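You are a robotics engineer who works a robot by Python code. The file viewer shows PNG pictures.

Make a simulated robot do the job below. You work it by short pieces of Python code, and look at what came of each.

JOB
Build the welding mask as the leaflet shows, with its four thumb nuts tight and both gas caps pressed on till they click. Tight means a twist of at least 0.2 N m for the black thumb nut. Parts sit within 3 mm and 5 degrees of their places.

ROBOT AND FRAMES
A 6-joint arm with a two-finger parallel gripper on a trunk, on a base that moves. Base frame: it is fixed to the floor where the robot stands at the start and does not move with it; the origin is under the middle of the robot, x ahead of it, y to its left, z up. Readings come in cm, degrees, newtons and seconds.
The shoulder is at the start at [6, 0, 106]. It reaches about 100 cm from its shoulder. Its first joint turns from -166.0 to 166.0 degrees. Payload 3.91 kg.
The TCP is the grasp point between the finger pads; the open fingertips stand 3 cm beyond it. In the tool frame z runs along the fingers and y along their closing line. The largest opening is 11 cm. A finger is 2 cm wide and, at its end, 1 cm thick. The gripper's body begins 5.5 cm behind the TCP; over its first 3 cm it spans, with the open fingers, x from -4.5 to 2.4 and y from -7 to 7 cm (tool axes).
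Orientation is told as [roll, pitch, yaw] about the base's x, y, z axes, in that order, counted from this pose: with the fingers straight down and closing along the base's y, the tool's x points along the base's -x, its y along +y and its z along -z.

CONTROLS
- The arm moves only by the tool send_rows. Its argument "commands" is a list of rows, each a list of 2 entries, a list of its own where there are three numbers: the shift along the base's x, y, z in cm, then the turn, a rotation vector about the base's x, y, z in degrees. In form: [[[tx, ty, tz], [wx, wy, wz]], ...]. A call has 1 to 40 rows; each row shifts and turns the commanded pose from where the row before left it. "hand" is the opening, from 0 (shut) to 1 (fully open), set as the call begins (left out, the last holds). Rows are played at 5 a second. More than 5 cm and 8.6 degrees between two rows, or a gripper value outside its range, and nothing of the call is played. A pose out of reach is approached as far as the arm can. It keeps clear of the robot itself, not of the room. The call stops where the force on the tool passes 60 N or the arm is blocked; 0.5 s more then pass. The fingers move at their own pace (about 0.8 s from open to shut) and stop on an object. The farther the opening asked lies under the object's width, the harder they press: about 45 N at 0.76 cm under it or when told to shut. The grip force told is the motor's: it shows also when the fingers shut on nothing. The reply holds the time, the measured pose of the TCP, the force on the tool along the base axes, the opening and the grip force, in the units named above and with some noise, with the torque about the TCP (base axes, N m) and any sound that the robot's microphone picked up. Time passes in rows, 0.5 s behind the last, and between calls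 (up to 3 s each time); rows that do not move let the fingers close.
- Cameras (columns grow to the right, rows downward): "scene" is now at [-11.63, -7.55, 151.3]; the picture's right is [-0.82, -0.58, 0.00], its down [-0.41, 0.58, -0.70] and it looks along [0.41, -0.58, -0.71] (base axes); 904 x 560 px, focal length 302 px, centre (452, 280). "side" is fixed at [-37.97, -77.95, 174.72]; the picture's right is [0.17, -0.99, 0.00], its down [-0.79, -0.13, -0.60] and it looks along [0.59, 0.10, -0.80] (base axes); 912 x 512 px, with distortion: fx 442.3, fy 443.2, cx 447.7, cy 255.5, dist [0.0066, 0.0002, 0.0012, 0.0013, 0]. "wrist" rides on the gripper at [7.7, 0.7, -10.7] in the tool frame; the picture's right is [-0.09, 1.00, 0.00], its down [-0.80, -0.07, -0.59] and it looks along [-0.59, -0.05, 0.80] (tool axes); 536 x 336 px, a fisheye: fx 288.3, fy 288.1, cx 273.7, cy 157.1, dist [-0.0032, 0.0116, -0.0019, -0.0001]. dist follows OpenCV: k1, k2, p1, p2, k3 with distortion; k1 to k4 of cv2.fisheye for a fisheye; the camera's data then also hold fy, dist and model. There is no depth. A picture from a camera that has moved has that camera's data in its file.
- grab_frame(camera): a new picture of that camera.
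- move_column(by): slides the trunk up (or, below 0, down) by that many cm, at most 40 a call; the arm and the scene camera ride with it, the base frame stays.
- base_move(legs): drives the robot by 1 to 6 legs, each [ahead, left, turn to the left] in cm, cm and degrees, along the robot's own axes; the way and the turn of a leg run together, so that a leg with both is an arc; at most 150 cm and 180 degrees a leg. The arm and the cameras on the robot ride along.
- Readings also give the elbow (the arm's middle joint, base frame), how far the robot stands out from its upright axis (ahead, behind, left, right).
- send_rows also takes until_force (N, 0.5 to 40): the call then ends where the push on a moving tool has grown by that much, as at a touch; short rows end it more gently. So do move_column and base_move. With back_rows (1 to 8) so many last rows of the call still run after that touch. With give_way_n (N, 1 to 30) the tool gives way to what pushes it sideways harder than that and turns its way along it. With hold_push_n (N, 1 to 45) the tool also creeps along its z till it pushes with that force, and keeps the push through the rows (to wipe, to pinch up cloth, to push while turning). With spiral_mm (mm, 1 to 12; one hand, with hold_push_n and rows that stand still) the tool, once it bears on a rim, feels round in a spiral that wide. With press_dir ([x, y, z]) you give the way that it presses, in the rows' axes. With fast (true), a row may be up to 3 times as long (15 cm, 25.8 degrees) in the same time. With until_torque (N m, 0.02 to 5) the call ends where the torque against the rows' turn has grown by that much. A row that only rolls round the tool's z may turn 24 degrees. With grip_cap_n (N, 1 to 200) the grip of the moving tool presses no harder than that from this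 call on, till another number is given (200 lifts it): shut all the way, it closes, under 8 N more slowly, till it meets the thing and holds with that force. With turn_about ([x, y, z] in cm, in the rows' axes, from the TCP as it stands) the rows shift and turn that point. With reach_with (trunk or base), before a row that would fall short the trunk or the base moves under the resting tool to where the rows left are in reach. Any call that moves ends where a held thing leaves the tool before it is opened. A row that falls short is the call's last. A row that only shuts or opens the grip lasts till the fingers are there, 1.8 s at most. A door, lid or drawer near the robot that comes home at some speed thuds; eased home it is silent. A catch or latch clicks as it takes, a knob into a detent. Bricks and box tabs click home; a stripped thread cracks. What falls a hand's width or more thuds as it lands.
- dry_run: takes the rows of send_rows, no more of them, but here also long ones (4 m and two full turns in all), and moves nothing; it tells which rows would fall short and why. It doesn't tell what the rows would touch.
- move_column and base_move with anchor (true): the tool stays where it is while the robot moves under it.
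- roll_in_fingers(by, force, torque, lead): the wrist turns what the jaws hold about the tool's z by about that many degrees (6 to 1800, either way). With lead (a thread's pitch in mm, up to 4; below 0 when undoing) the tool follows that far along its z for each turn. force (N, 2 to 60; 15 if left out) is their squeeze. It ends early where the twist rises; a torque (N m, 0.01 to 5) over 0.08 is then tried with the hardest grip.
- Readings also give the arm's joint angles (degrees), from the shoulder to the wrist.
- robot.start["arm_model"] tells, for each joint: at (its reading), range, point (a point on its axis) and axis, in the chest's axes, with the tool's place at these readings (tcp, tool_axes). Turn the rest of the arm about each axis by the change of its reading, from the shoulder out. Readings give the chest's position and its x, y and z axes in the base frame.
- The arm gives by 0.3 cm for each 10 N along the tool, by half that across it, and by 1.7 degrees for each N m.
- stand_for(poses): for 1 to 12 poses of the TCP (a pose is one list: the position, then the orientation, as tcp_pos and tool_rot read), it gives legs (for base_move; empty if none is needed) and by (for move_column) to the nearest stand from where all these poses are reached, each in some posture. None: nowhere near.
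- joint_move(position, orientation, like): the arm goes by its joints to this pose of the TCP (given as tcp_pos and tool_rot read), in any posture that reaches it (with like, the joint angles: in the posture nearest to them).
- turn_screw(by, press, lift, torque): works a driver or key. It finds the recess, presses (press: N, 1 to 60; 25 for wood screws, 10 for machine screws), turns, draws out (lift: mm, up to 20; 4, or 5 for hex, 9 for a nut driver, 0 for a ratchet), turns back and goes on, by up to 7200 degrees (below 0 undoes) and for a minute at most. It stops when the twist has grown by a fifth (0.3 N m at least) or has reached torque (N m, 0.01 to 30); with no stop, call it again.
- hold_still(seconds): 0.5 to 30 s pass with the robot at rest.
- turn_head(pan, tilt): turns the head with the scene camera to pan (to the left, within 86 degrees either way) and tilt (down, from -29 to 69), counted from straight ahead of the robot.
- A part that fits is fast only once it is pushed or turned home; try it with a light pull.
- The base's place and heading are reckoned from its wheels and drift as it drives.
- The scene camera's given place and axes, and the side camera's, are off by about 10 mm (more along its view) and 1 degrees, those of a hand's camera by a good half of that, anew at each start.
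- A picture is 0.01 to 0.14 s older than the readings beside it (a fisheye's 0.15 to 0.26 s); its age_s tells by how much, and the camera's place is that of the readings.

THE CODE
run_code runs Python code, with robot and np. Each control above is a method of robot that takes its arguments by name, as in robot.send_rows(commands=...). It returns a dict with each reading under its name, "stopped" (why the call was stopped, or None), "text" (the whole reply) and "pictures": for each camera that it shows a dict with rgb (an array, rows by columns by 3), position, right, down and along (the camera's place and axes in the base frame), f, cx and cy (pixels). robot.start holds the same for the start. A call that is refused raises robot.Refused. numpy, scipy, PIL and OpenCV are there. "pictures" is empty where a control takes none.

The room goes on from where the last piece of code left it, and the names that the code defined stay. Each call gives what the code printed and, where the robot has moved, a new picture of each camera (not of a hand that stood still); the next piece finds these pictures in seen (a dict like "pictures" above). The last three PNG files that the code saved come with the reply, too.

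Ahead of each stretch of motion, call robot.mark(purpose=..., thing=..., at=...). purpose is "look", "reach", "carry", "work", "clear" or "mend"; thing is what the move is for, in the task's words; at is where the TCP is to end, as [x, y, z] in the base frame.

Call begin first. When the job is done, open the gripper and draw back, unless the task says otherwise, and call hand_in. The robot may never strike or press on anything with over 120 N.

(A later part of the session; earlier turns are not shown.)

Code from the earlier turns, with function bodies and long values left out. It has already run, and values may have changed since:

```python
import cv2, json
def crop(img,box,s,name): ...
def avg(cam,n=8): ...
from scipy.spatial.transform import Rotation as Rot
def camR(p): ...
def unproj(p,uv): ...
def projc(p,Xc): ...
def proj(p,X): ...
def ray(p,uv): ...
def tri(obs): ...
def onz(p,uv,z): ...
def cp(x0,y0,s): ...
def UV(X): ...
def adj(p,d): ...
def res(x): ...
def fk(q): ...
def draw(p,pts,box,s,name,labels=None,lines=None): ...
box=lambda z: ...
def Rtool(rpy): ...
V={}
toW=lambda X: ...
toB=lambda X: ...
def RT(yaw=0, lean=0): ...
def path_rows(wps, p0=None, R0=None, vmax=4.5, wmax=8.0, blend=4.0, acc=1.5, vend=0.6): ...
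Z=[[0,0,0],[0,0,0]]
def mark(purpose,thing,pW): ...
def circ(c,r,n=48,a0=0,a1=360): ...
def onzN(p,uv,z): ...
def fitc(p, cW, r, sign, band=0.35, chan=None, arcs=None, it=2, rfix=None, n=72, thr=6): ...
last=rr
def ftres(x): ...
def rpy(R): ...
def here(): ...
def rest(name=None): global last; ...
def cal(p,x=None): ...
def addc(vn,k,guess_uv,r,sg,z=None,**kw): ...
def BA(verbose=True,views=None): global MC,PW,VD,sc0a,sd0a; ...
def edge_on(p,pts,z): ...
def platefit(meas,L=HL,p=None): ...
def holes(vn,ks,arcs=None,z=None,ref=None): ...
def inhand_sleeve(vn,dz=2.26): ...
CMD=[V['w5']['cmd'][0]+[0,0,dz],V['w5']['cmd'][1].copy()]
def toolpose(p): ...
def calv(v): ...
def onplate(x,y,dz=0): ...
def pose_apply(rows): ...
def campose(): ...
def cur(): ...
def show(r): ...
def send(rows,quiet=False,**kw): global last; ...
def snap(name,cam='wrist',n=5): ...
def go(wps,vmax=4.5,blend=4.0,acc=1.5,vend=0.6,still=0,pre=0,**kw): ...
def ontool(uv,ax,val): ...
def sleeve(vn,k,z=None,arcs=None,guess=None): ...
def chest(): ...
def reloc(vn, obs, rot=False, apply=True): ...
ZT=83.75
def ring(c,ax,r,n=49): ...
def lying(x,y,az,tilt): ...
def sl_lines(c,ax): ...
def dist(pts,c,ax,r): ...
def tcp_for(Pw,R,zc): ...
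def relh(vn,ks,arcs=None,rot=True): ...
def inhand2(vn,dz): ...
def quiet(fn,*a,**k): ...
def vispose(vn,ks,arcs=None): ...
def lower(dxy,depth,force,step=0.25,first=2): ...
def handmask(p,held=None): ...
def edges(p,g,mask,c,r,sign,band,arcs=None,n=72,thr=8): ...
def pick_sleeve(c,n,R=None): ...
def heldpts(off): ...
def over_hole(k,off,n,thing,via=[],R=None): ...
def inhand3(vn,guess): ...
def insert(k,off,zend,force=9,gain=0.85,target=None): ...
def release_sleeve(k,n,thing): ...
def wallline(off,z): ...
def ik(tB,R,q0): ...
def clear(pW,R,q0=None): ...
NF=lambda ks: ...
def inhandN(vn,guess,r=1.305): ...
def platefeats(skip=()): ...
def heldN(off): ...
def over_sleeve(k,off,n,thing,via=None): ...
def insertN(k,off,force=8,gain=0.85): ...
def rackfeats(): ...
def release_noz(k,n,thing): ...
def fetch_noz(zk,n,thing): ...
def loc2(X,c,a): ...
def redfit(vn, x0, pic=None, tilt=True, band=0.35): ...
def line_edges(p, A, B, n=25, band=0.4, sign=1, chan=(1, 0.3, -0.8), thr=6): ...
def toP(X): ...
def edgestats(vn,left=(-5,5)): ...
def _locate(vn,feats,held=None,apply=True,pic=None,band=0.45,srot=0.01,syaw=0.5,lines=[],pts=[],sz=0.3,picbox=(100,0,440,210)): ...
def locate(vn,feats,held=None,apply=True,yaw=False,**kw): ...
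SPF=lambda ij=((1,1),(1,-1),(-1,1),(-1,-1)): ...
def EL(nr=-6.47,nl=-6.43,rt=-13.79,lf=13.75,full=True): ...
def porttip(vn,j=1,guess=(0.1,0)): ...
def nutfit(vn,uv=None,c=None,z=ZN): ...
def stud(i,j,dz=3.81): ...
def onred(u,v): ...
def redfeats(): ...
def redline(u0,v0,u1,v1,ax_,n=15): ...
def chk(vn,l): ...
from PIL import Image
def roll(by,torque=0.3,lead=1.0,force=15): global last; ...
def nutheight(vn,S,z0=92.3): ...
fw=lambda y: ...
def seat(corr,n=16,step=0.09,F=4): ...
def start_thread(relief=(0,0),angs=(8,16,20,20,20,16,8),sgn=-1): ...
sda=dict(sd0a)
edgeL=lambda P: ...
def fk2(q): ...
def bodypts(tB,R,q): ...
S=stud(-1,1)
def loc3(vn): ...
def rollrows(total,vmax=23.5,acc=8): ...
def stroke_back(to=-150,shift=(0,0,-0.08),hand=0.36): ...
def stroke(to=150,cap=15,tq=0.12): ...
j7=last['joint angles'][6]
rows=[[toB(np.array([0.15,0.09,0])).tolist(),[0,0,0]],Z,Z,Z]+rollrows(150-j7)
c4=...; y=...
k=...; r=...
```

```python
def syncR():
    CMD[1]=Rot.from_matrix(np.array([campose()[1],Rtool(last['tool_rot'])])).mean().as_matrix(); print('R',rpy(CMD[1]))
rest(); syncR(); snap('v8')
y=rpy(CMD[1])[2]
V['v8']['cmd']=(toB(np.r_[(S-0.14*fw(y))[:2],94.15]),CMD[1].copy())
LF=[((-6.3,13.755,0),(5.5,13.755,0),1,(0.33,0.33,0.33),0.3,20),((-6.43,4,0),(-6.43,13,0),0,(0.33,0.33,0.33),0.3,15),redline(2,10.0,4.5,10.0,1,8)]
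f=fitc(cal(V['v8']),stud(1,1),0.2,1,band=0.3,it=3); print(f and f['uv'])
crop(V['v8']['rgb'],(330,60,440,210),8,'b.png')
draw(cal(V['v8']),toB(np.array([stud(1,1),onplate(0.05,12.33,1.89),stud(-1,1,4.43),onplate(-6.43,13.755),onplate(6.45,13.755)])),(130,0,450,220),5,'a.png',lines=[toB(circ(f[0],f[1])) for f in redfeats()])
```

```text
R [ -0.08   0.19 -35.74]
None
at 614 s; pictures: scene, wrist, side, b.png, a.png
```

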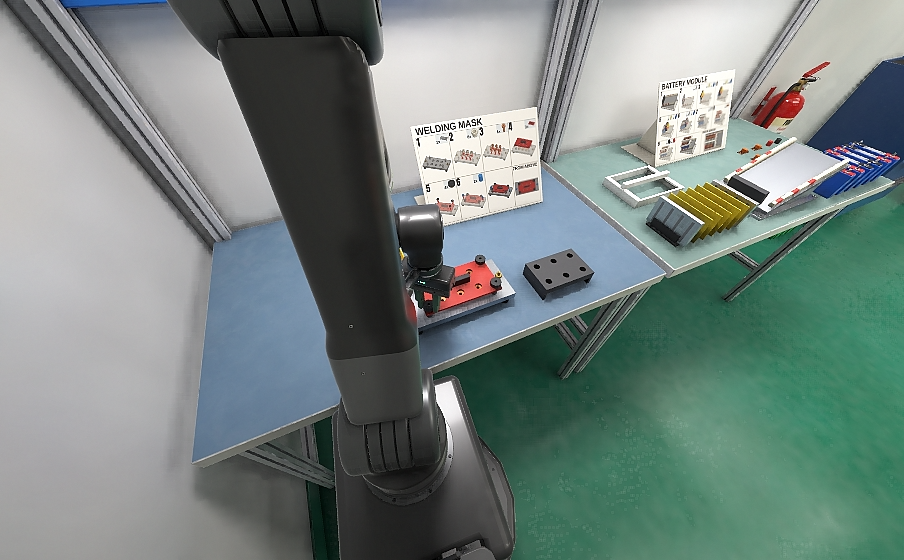

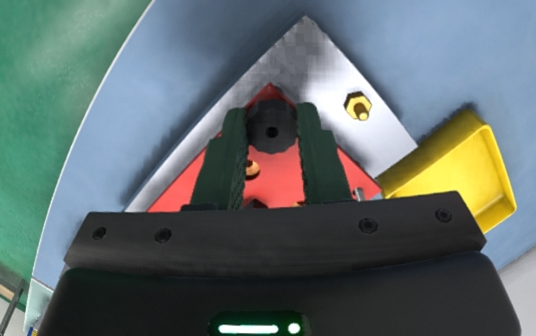

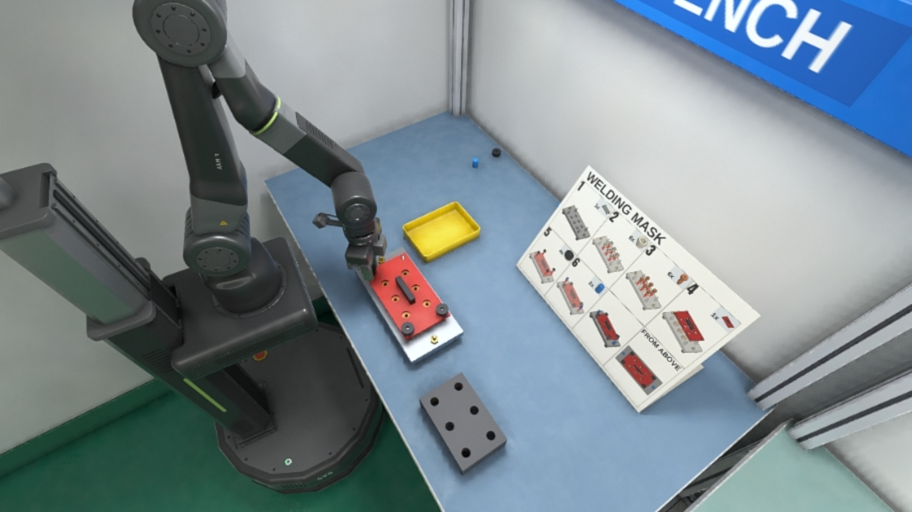

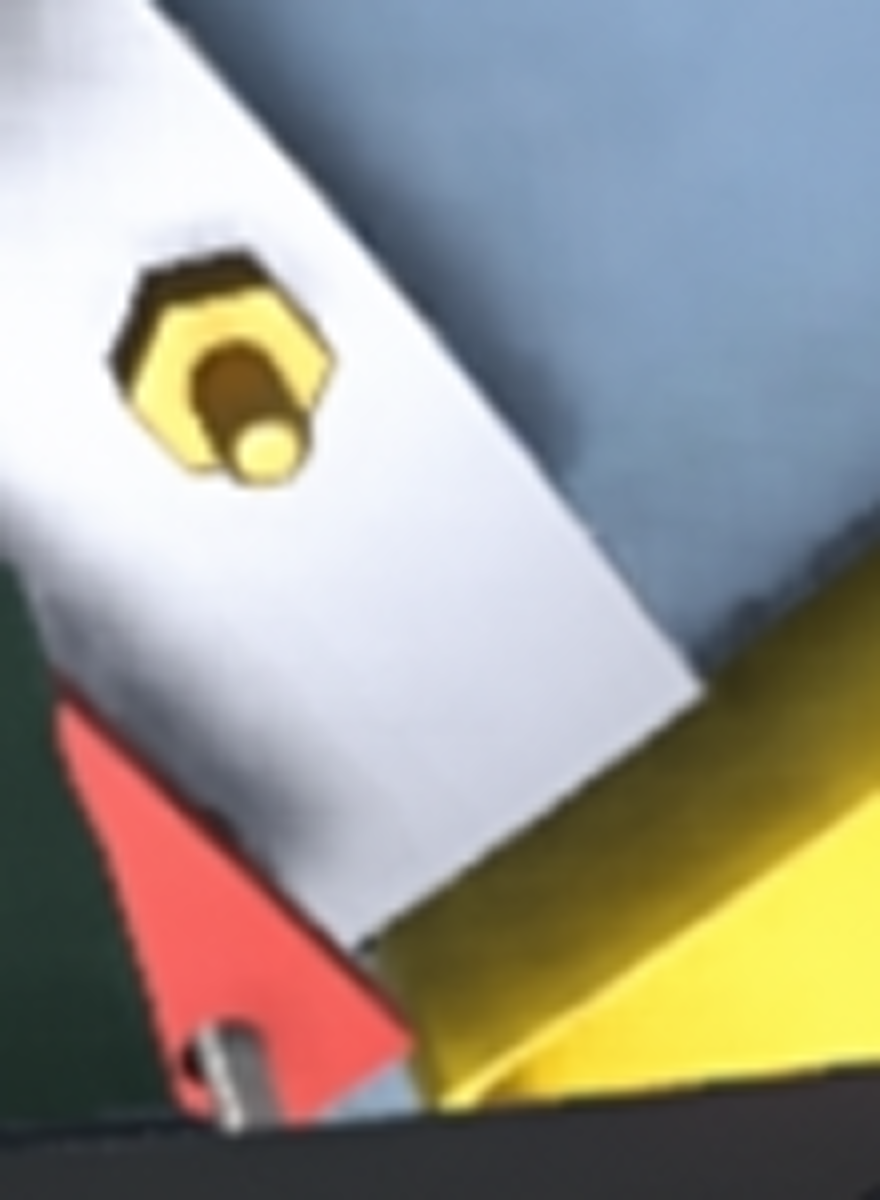

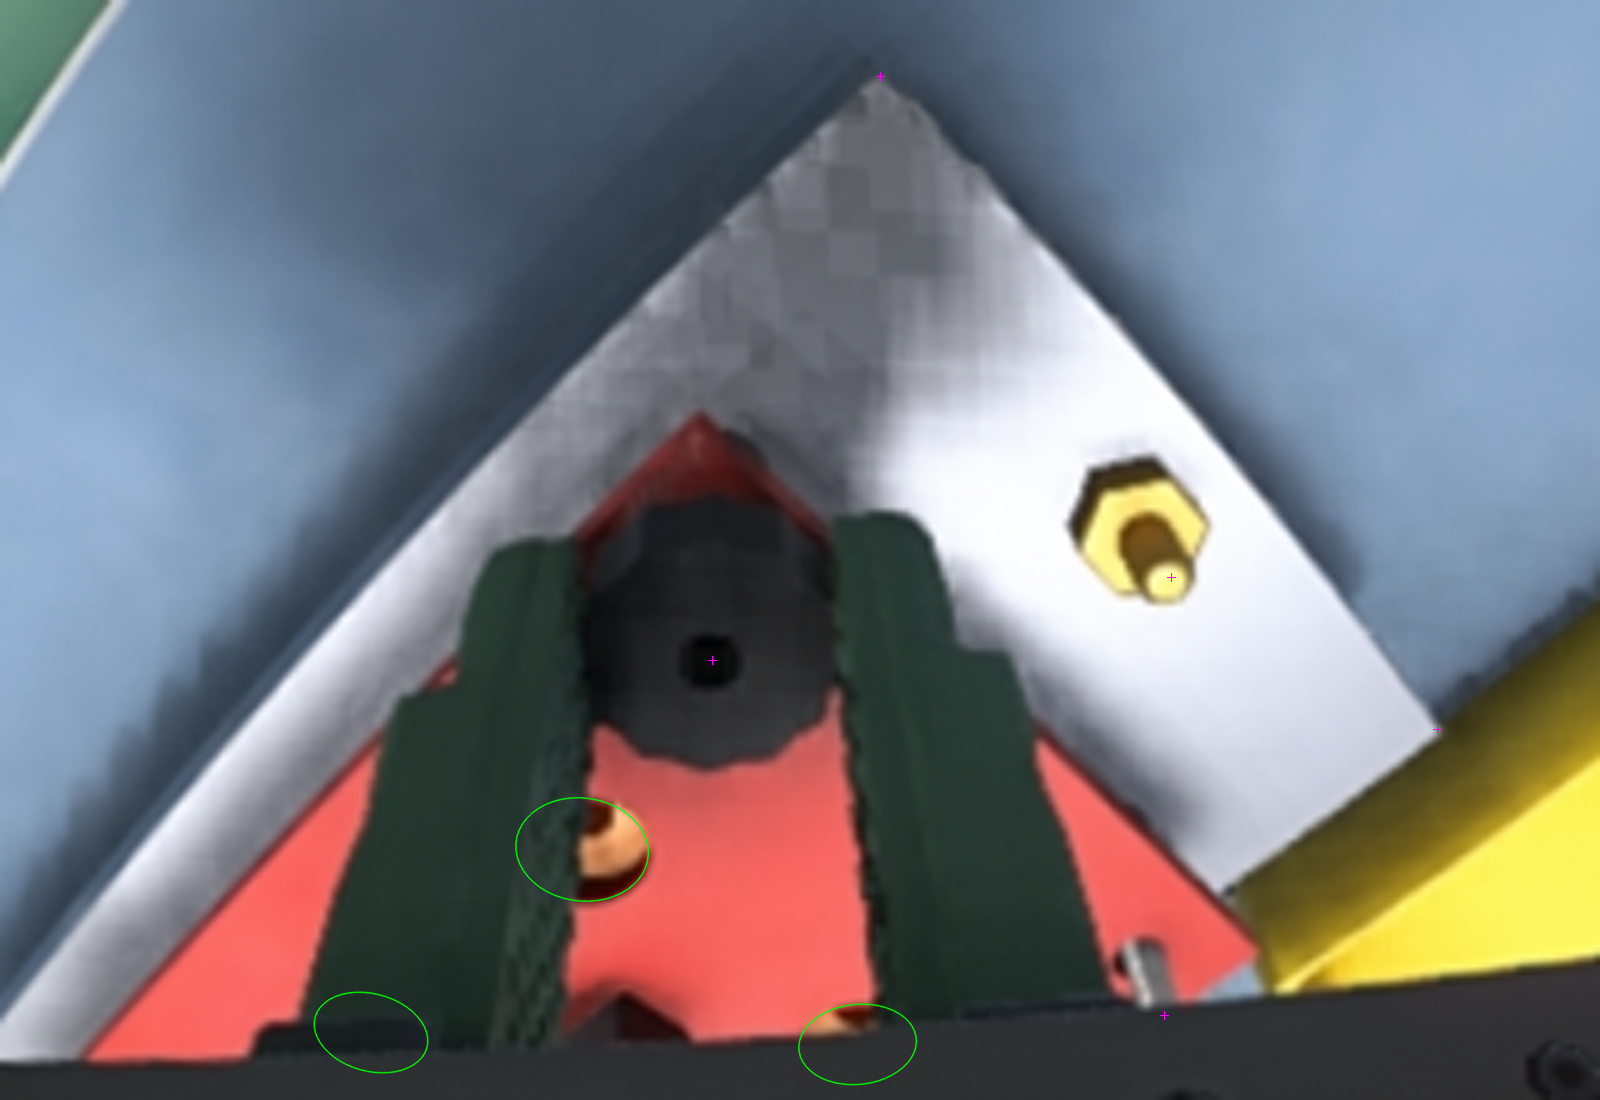

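```python
ax=CMD[1][:,2]
j0=last['joint angles'][6]
r=send([Z,Z]+[[[0,0,0],(ax*2.0).tolist()]]*38,hand=0,grip_cap_n=28,until_torque=0.3)
print(r['stopped'],last['joint angles'][6]-j0, r['moment'])
rest(); syncR(); snap('v9'); show(last)
Image.fromarray(np.hstack([cv2.resize(V[k]['rgb'][60:180,210:340],None,fx=6,fy=6,interpolation=cv2.INTER_CUBIC) for k in ['v8','v9']])).save('a.png')
```

```text
t 618.2 cmd [ 50.87 -17.85  94.15] [ -0.08   0.19 -35.74] cam-cmd [-0.17 -0.06  0.1 ] read-cmd [-0.04 -0.01  0.11] F [-2.44  0.06  2.3 ] M [ 0.02 -0.02 -0.2 ] gap 2.48 grip 25.6 q [9.9, 22.8, 0.0, 124.1, -0.2, 33.0, 37.9] trunk 6.5 ['stopped in row 9: the torque grew by the amount asked; the commanded pose is now the measured one']
stopped in row 9: the torque grew by the amount asked; the commanded pose is now the measured one 12.5 [0.0, -0.03, -0.2]
R [  0.01  -0.09 -48.04]
t 618.7 cmd [ 50.87 -17.85  94.15] [  0.01  -0.09 -48.04] cam-cmd [-0.18 -0.06  0.1 ] read-cmd [-0.04 -0.01  0.11] F [-0.12  2.2  -0.4 ] M [-0.02  0.08 -0.02] gap 2.48 grip 25.7 q [9.8, 22.8, 0.0, 124.1, -0.2, 33.0, 37.8] trunk 6.5 ['mean force: [-0.06, 1.27, 0.89]']
at 619 s; pictures: scene, wrist, side, a.png
```

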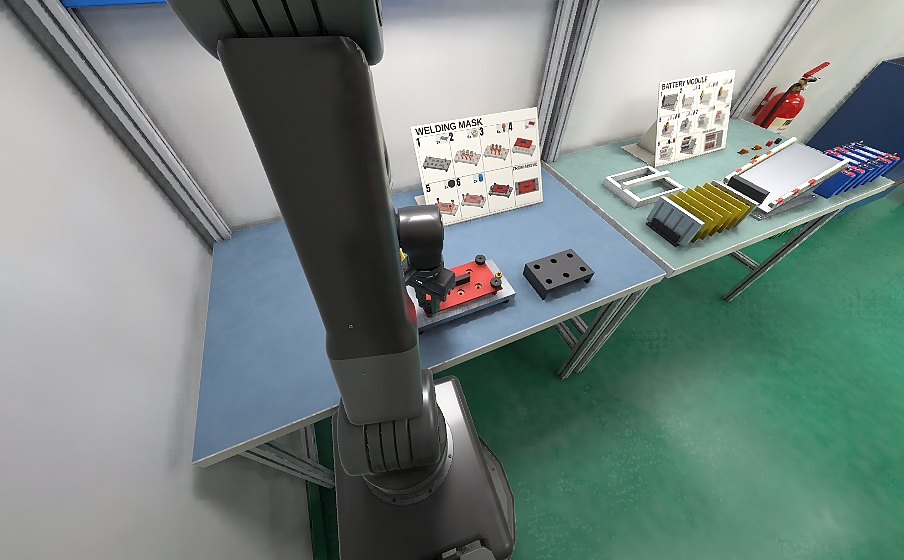

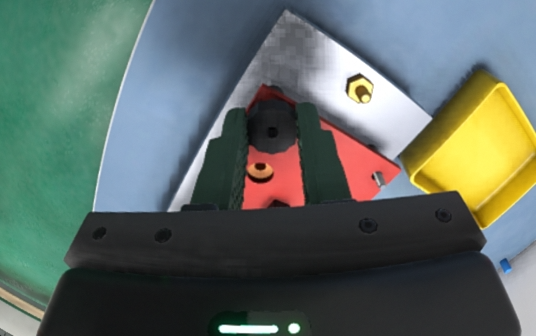

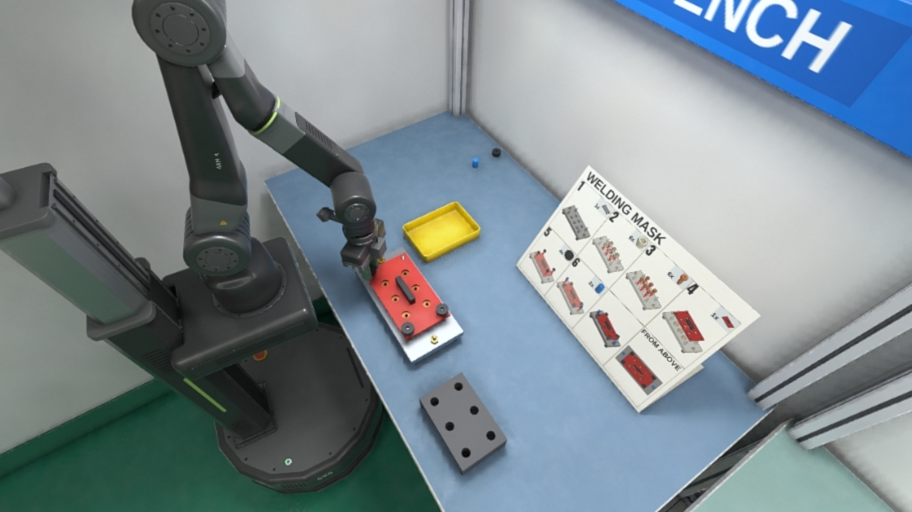

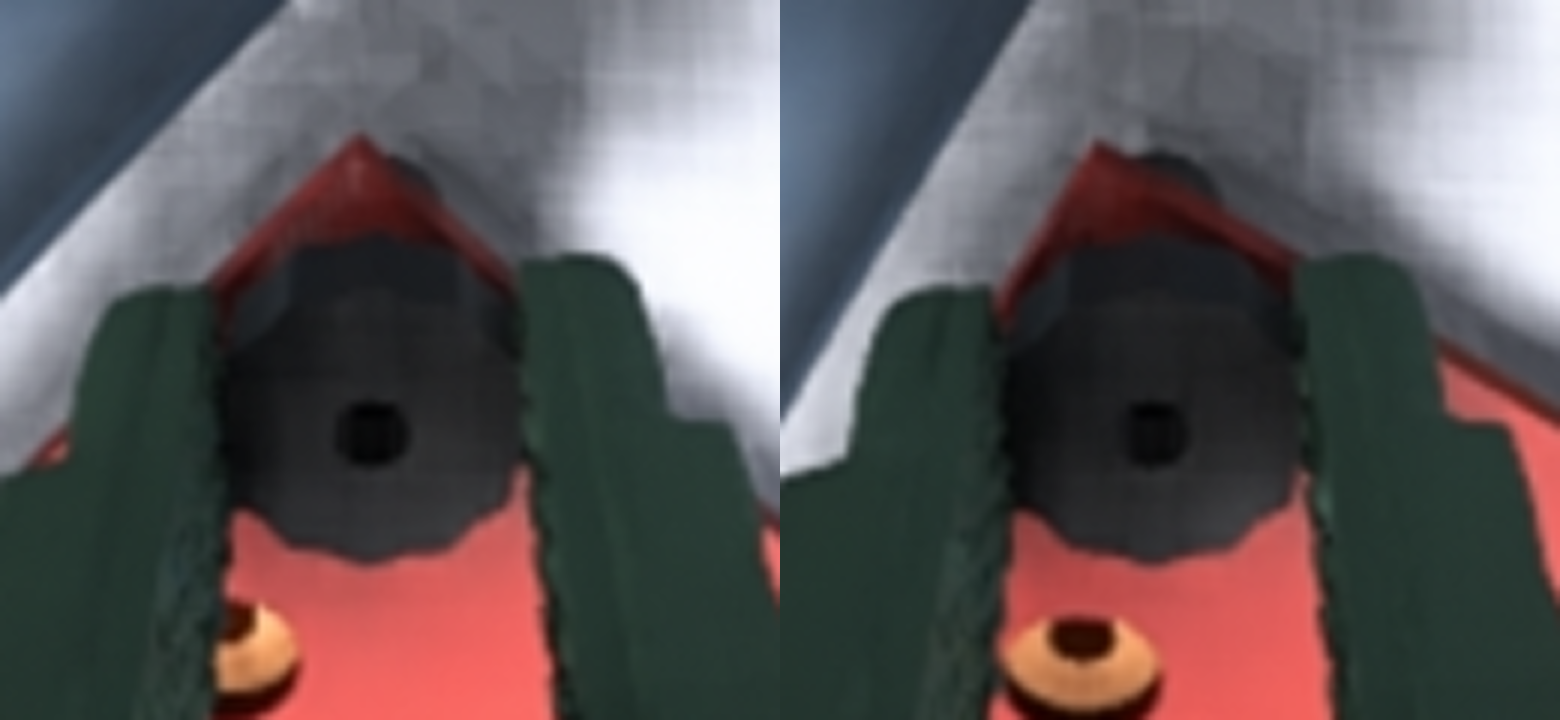

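```python
N2=np.array([101.8,10.6,85.5])
def leanpose(P,yaw,lean,zt):
    # TCP so that the pad's centre line passes through P, with the TCP at height zt
    R=RT(yaw,lean); zW=toW(R[:,2]); xW=toW(R[:,0]); A=np.array(P)+0.15*xW
    return A+zW*((zt-A[2])/zW[2]),R
for yaw,lean in ((8,10),(8,15),(8,20),(5,17)):
    g,R=leanpose(N2-[0,0,0.5],yaw,lean,87.55); print(yaw,lean,g,clear(g,R))
print(toW(onz(sda,(496,151.3),85.5)))
crop(V['sd9']['rgb'],(440,100,560,200),10,'a.png'); crop(V['sc9']['rgb'],(280,170,430,250),10,'b.png')
```

```text
8 10 [101.2   10.52  87.55] (array([-18.39,  76.44,   0.  ,  27.41,  -1.88,  66.3 ,  10.43]), np.float64(0.0), {'forearm': 16.2, 'wrist': 22.1, 'elbow': 21.5, 'body': 20.0, 'camera': 24.7, 'tips': 23.9}, {'forearm': 4.6, 'wrist': 2.4, 'elbow': 34.2, 'body': 0.2, 'camera': 11.5, 'tips': 2.2}, {'forearm': 103.2, 'wrist': 103.4, 'elbow': 114.0, 'body': 92.2, 'camera': 94.6, 'tips': 84.1})
8 15 [100.97  10.48  87.55] (array([-18.65,  73.38,   0.  ,  35.06,  -3.13,  56.81,  11.46]), np.float64(0.0), {'forearm': 16.2, 'wrist': 22.2, 'elbow': 21.5, 'body': 20.1, 'camera': 24.7, 'tips': 23.9}, {'forearm': 6.4, 'wrist': 4.3, 'elbow': 35.0, 'body': 0.9, 'camera': 12.4, 'tips': 2.2}, {'forearm': 102.4, 'wrist': 102.9, 'elbow': 116.2, 'body': 91.9, 'camera': 93.5, 'tips': 84.1})
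8 20 [100.72  10.45  87.55] (array([-18.92,  70.95,   0.  ,  41.76,  -4.8 ,  47.68,  12.97]), np.float64(0.0), {'forearm': 16.2, 'wrist': 22.2, 'elbow': 21.5, 'body': 20.1, 'camera': 24.8, 'tips': 23.9}, {'forearm': 8.4, 'wrist': 6.2, 'elbow': 35.8, 'body': 1.7, 'camera': 13.3, 'tips': 2.2}, {'forearm': 101.4, 'wrist': 102.2, 'elbow': 117.9, 'body': 91.5, 'camera': 92.4, 'tips': 84.1})
5 17 [100.87  10.52  87.55] (array([-19.03,  72.44,   0.  ,  37.85,  -4.9 ,  53.25,  15.84]), np.float64(0.0), {'forearm': 15.8, 'wrist': 21.8, 'elbow': 21.3, 'body': 20.0, 'camera': 24.2, 'tips': 24.0}, {'forearm': 7.3, 'wrist': 5.1, 'elbow': 35.4, 'body': 1.3, 'camera': 12.8, 'tips': 2.3}, {'forearm': 101.8, 'wrist': 102.6, 'elbow': 116.8, 'body': 91.7, 'camera': 93.1, 'tips': 84.1})
[101.53  10.22  85.5 ]
at 619 s; pictures: a.png, b.png
```

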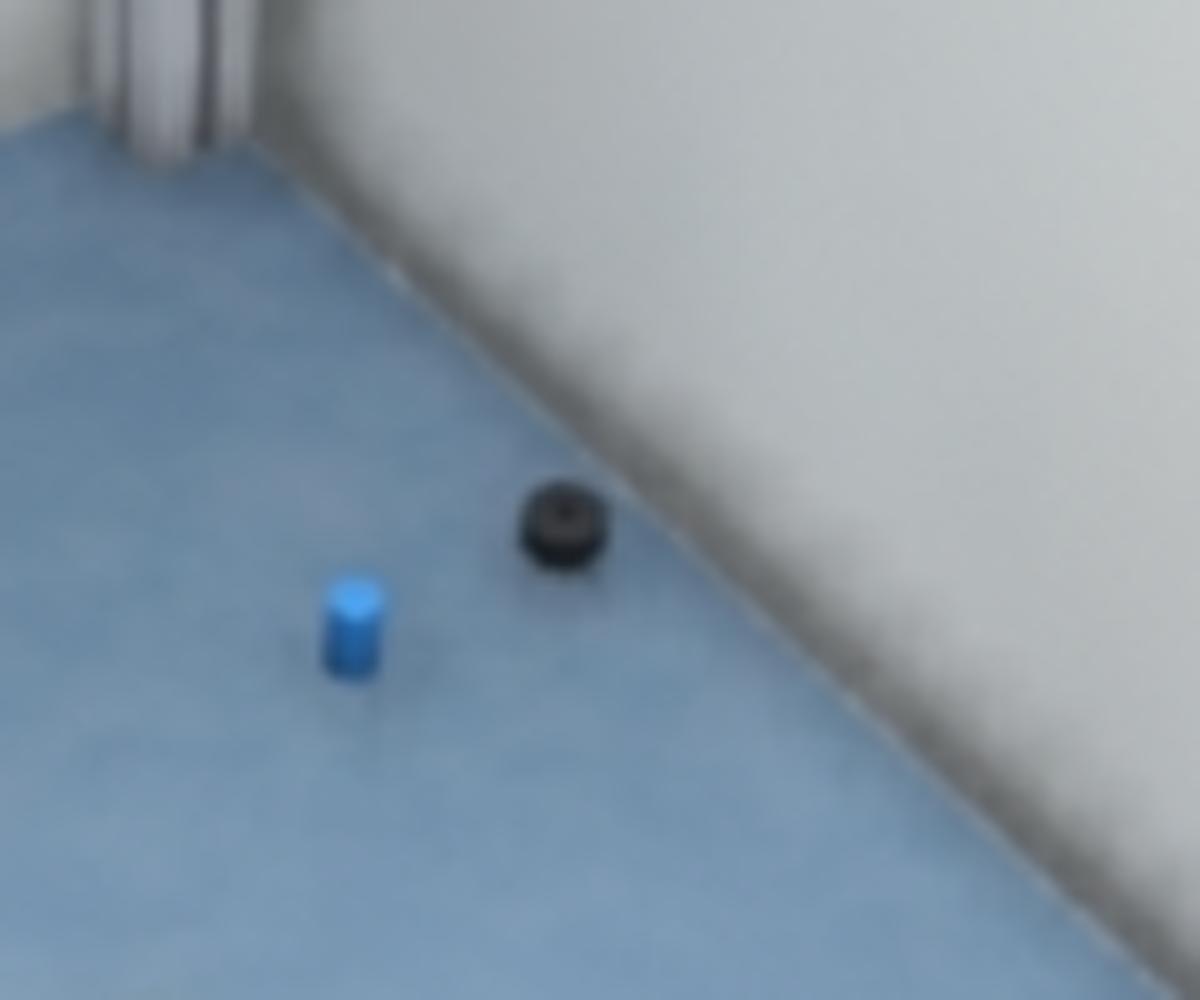

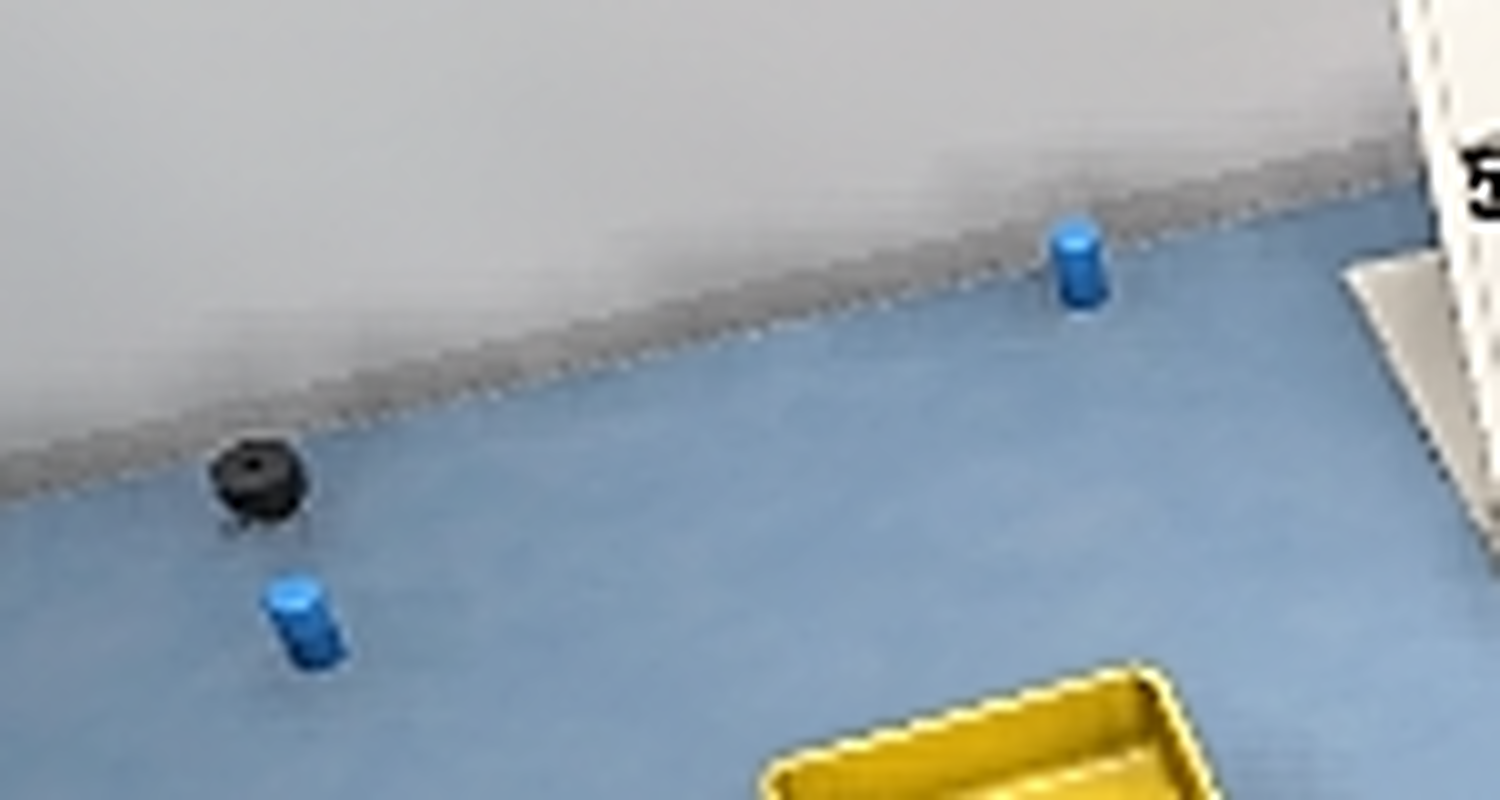

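```python
YN,LN=8,18
g,R=leanpose(N2-[0.1,0.1,0.5],YN,LN,87.55); pre=g-4.5*toW(R[:,2])
p=here()
mark('clear','thumb nut 3',p+[0,0,4])
send([Z],hand=0.36)
mark('reach','thumb nut 4',g)
wps=[(p+[0,0,4.2],None),(np.array([75,-3.5,98.]),RT(-15,9)),(pre-3.0*toW(R[:,2]),R),(pre,R)]
rows=path_rows(wps,*cur(),blend=8.0,vend=0.5)
print(np.round(toW(cur()[0]+np.cumsum([r[0] for r in rows],0)),1)); print(robot.dry_run(commands=rows)['text'])
r=send(rows+[Z,Z]); rest('w1'); print(last['tool_rot'],rpy(campose()[1]))
crop(V['w1']['rgb'],(150,0,400,200),6,'a.png')
```

```text
t 619.2 cmd [ 50.87 -17.85  94.15] [  0.01  -0.09 -48.04] cam-cmd [-0.1  -0.14  0.06] read-cmd [-0.01 -0.13 -0.04] F [-0.64 -0.53  0.3 ] M [ 0.01  0.01 -0.03] gap 3.99 grip 0.0 q [9.9, 22.9, 0.0, 124.0, -0.3, 33.1, 37.5] trunk 6.5 ['mean force: [-0.15, 0.84, 0.41]']
[[ 50.9 -17.8  95.6]
 [ 51.7 -17.4  98.1]
 [ 55.3 -15.2  98.3]
 [ 59.  -13.   98.2]
 [ 62.7 -10.8  98.2]
 [ 66.4  -8.6  98.1]
 [ 70.   -6.5  98.1]
 [ 73.7  -4.3  97.9]
 [ 77.4  -2.1  97.6]
 [ 81.1   0.   97.1]
 [ 84.8   2.2  96.6]
 [ 88.5   4.3  96.1]
 [ 92.1   6.4  95.6]
 [ 95.8   8.5  95.1]
 [ 98.5  10.   94. ]
 [ 99.2  10.1  92.3]
 [ 99.3  10.2  91.8]]
every row is in reach
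t 623.7 cmd [99.35 10.17 91.83] [  0. -18.   8.] cam-cmd [-0.17  0.04  0.19] read-cmd [-0.1   0.18  0.11] F [-0.11 -0.66 -0.2 ] M [-0.01  0.02 -0.03] gap 3.99 grip 0.1 q [-19.0, 65.8, 0.0, 44.3, -4.1, 52.1, 12.2] trunk 6.5 ['mean force: [-0.16, -0.25, -0.22]']
[-0.2, -18.1, -45.3] [ -0.13 -18.09   8.06]
at 624 s; pictures: scene, wrist, side, a.png
```

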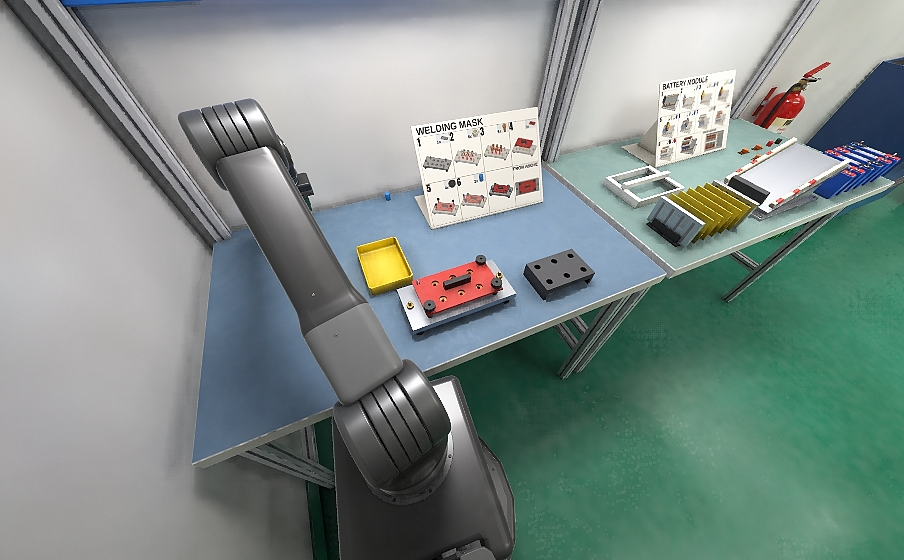

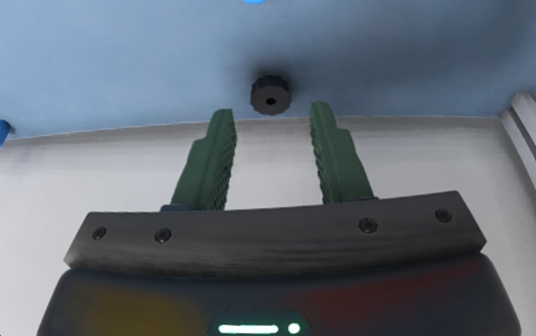

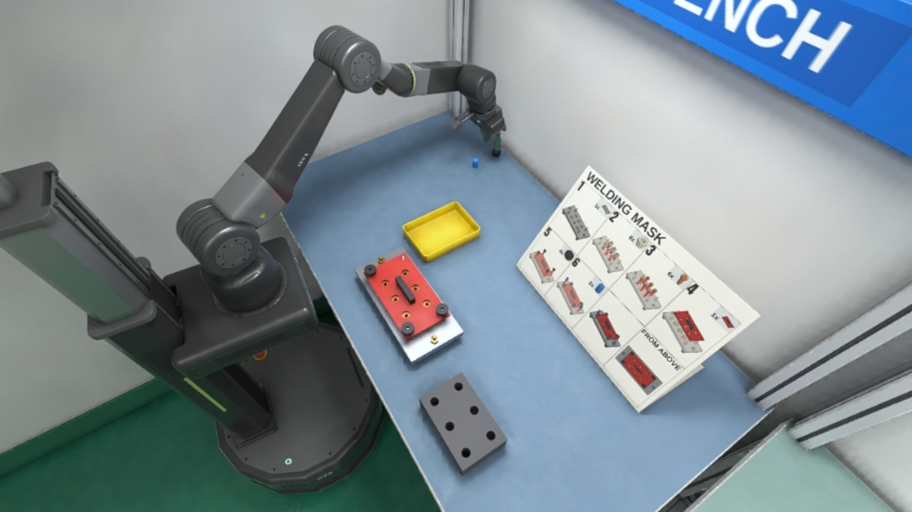

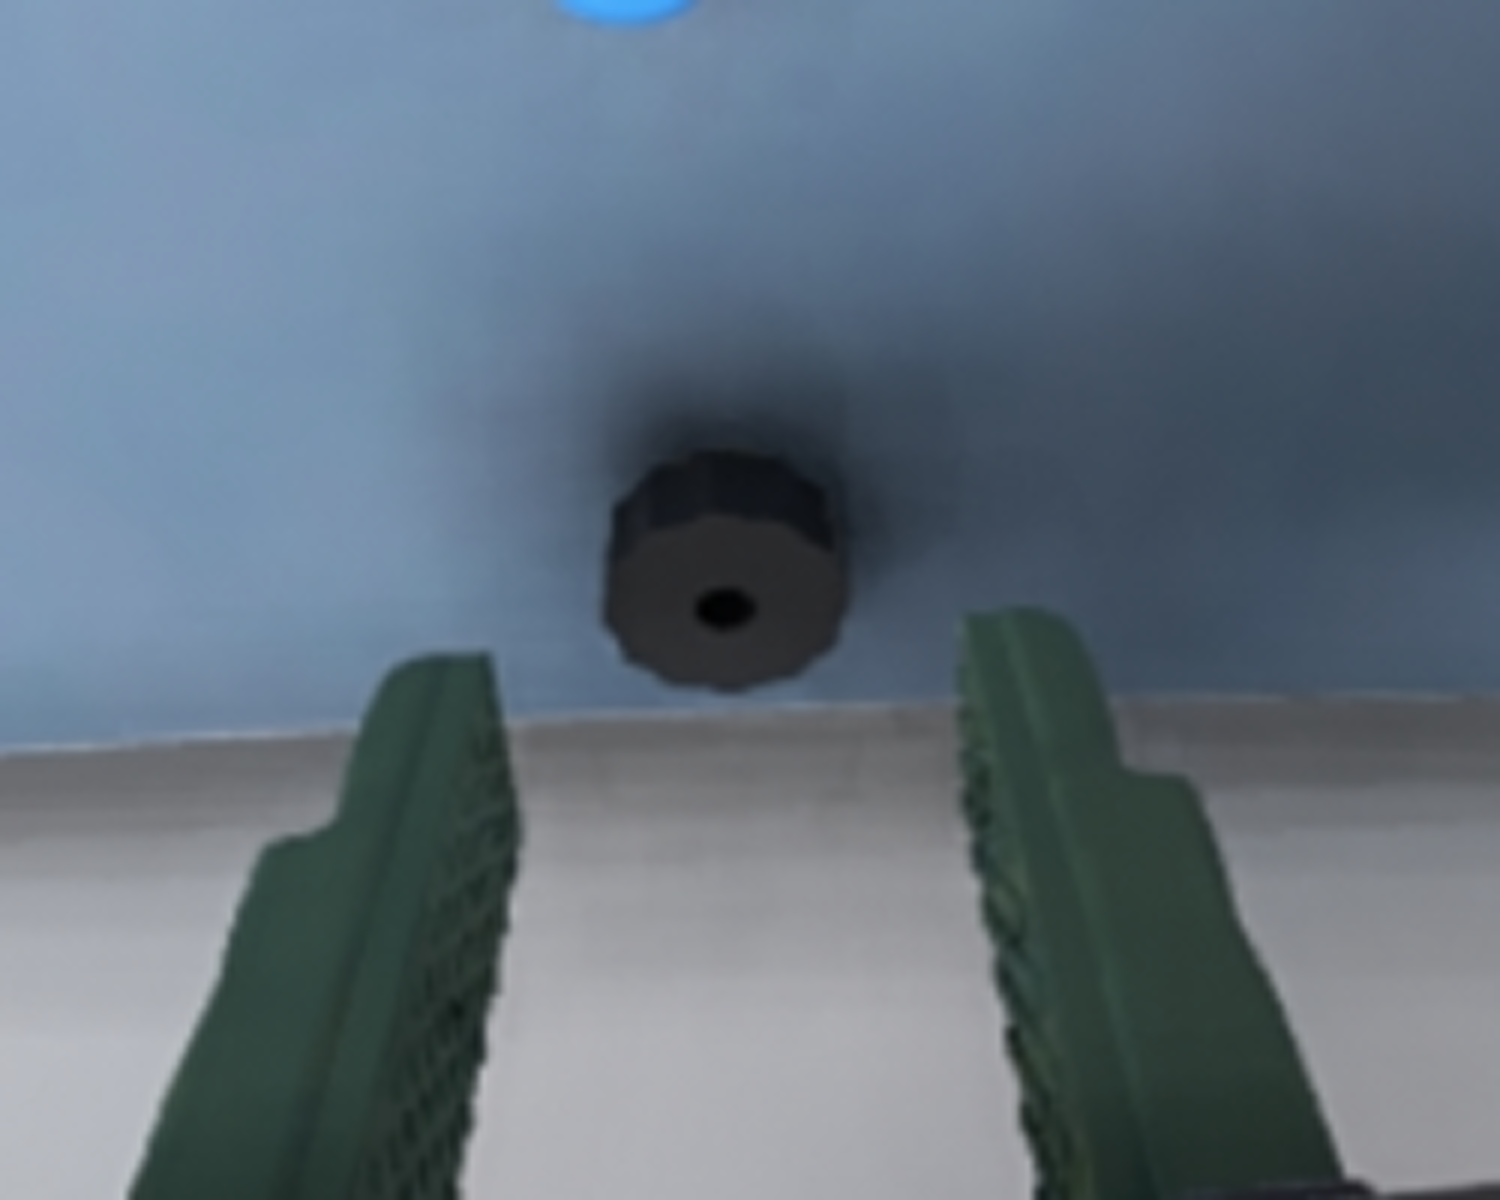

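```python
c,rr=nutfit('w1',uv=(270.4,101))
print('rel',c-here())
p=cal(V['w1'])
E=toW(onzN(p,np.array([[20,138.5],[100,129.5],[150,124.7],[270,117.5],[400,115.3],[495,116.5]]),ZT)); print(E, E[:,0]+0.094*E[:,1])
f=fitc(p,np.array([93.8,9.35,86.2]),0.75,1,band=0.5,chan=[-1,0,1],it=2,rfix=0.75); print(f and (f['c'],f['rms'],f['n']))
g,R=leanpose(c-[0,0,0.5],YN,LN,87.55); print(g,clear(g,R))
draw(p,[toB(c)],(180,40,360,180),7,'a.png',lines=[toB(circ(c,1.35))])
crop(p['rgb'],(0,100,60,160),12,'b.png')
```

```text
nut [102.12  10.38  85.5 ] hole r 0.310 rms 0.006 n 72 rim 1.326 (1.29..1.36)
rel [ 2.78  0.21 -6.33]
[[108.16 -16.61  83.75]
 [107.04  -4.78  83.75]
 [106.5    0.48  83.75]
 [105.56  10.57  83.75]
 [104.6   21.43  83.75]
 [103.51  32.44  83.75]] [106.6  106.59 106.54 106.55 106.61 106.56]
None
[101.15  10.24  87.55] (array([-18.57,  72.25,   0.  ,  38.28,  -3.94,  51.79,  11.96]), np.float64(0.0), {'forearm': 16.5, 'wrist': 22.5, 'elbow': 21.7, 'body': 20.3, 'camera': 25.0, 'tips': 24.2}, {'forearm': 7.3, 'wrist': 5.2, 'elbow': 35.4, 'body': 1.1, 'camera': 12.6, 'tips': 1.9}, {'forearm': 101.9, 'wrist': 102.5, 'elbow': 117.0, 'body': 91.7, 'camera': 92.9, 'tips': 84.1})
at 624 s; pictures: a.png, b.png
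```

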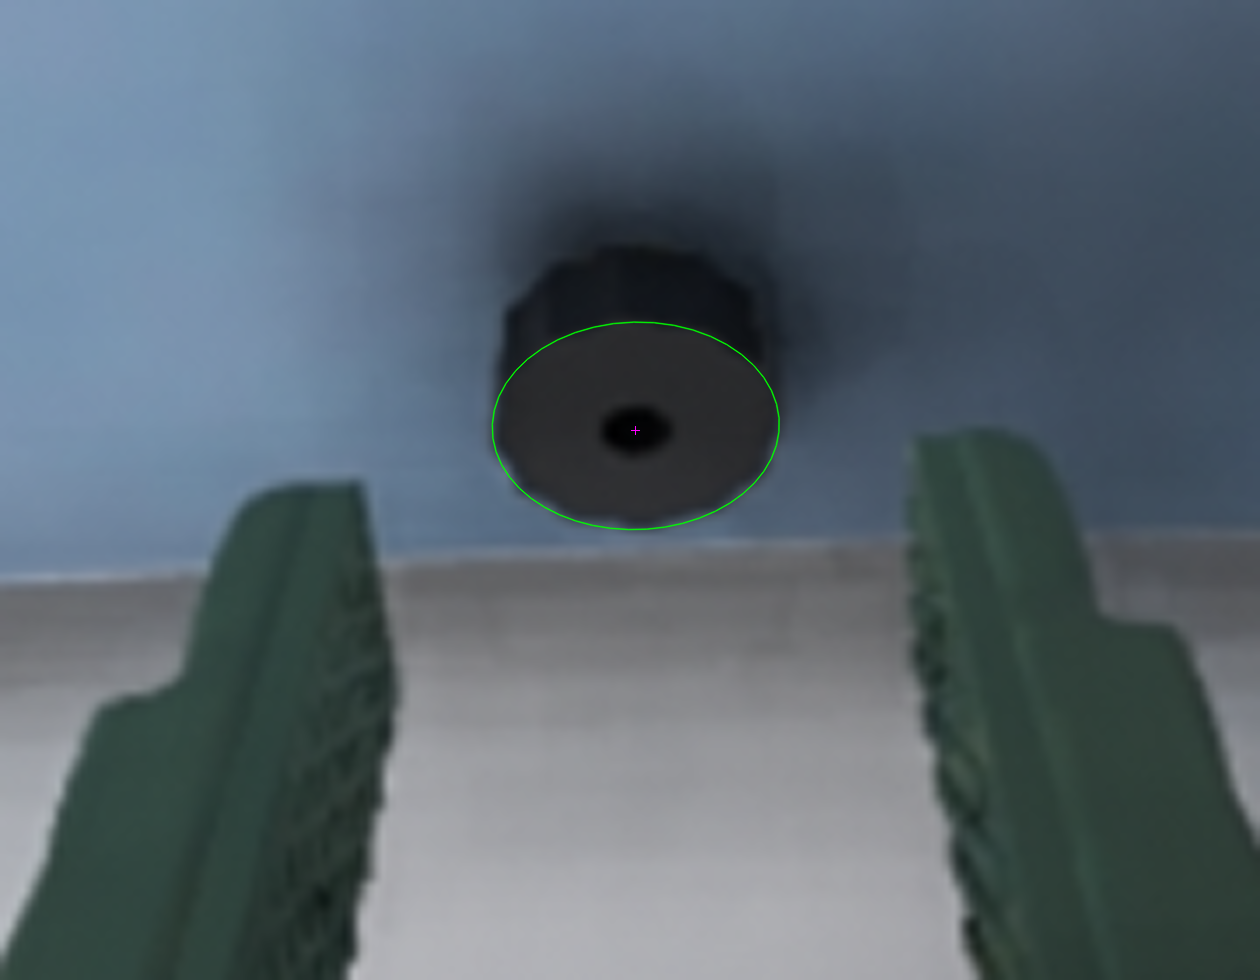

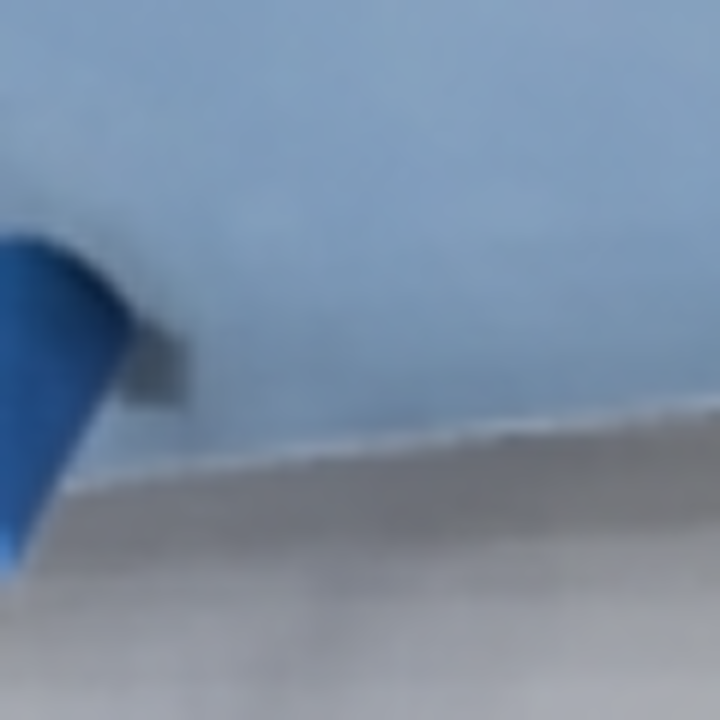

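```python
mark('reach','thumb nut 4',g)
r=go([(g-2.0*toW(R[:,2]),None),(g,None)],vmax=1.2,acc=0.8,vend=0.4,still=1,blend=0.8,until_force=7)
if not r['stopped']:
    r=send([Z]*2,hand=0,grip_cap_n=28)
rest('w2'); show(last)
c2,rr=nutfit('w2',uv=(272,134))
print('rel',c2-here())
draw(cal(V['w2']),[toB(c2)],(180,60,360,180),7,'a.png',lines=[toB(circ(c2,1.35))])
```

```text
t 626.6 cmd [101.15  10.24  87.55] [  0. -18.   8.] cam-cmd [-0.19 -0.2   0.11] read-cmd [-0.1  -0.17 -0.04] F [ 0.58 -0.06 -0.7 ] M [-0.03 -0.01 -0.02] gap 3.99 grip 0.0 q [-18.4, 71.5, 0.0, 39.6, -4.0, 51.1, 11.7] trunk 6.5 []
t 628.0 cmd [101.15  10.24  87.55] [  0. -18.   8.] cam-cmd [-0.26 -0.17  0.17] read-cmd [-0.19 -0.15  0.1 ] F [0.42 0.56 0.6 ] M [0.01 0.   0.02] gap 2.47 grip 26.5 q [-18.4, 71.5, 0.0, 39.4, -4.1, 51.5, 11.7] trunk 6.5 ['mean force: [0.02, -0.05, 0.13]']
t 628.5 cmd [101.15  10.24  87.55] [  0. -18.   8.] cam-cmd [-0.26 -0.17  0.17] read-cmd [-0.19 -0.15  0.1 ] F [0.48 0.14 1.3 ] M [ 0.    0.   -0.01] gap 2.47 grip 26.1 q [-18.4, 71.5, 0.0, 39.4, -4.1, 51.5, 11.7] trunk 6.5 ['mean force: [0.27, -0.26, 0.4]']
  nut [102.16  10.37  85.5 ] hole r 0.319 rms 0.004 n 72 rim 1.330 (1.30..1.47)
rel [ 1.01  0.12 -2.05]
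at 629 s; pictures: scene, wrist, side, a.png
```

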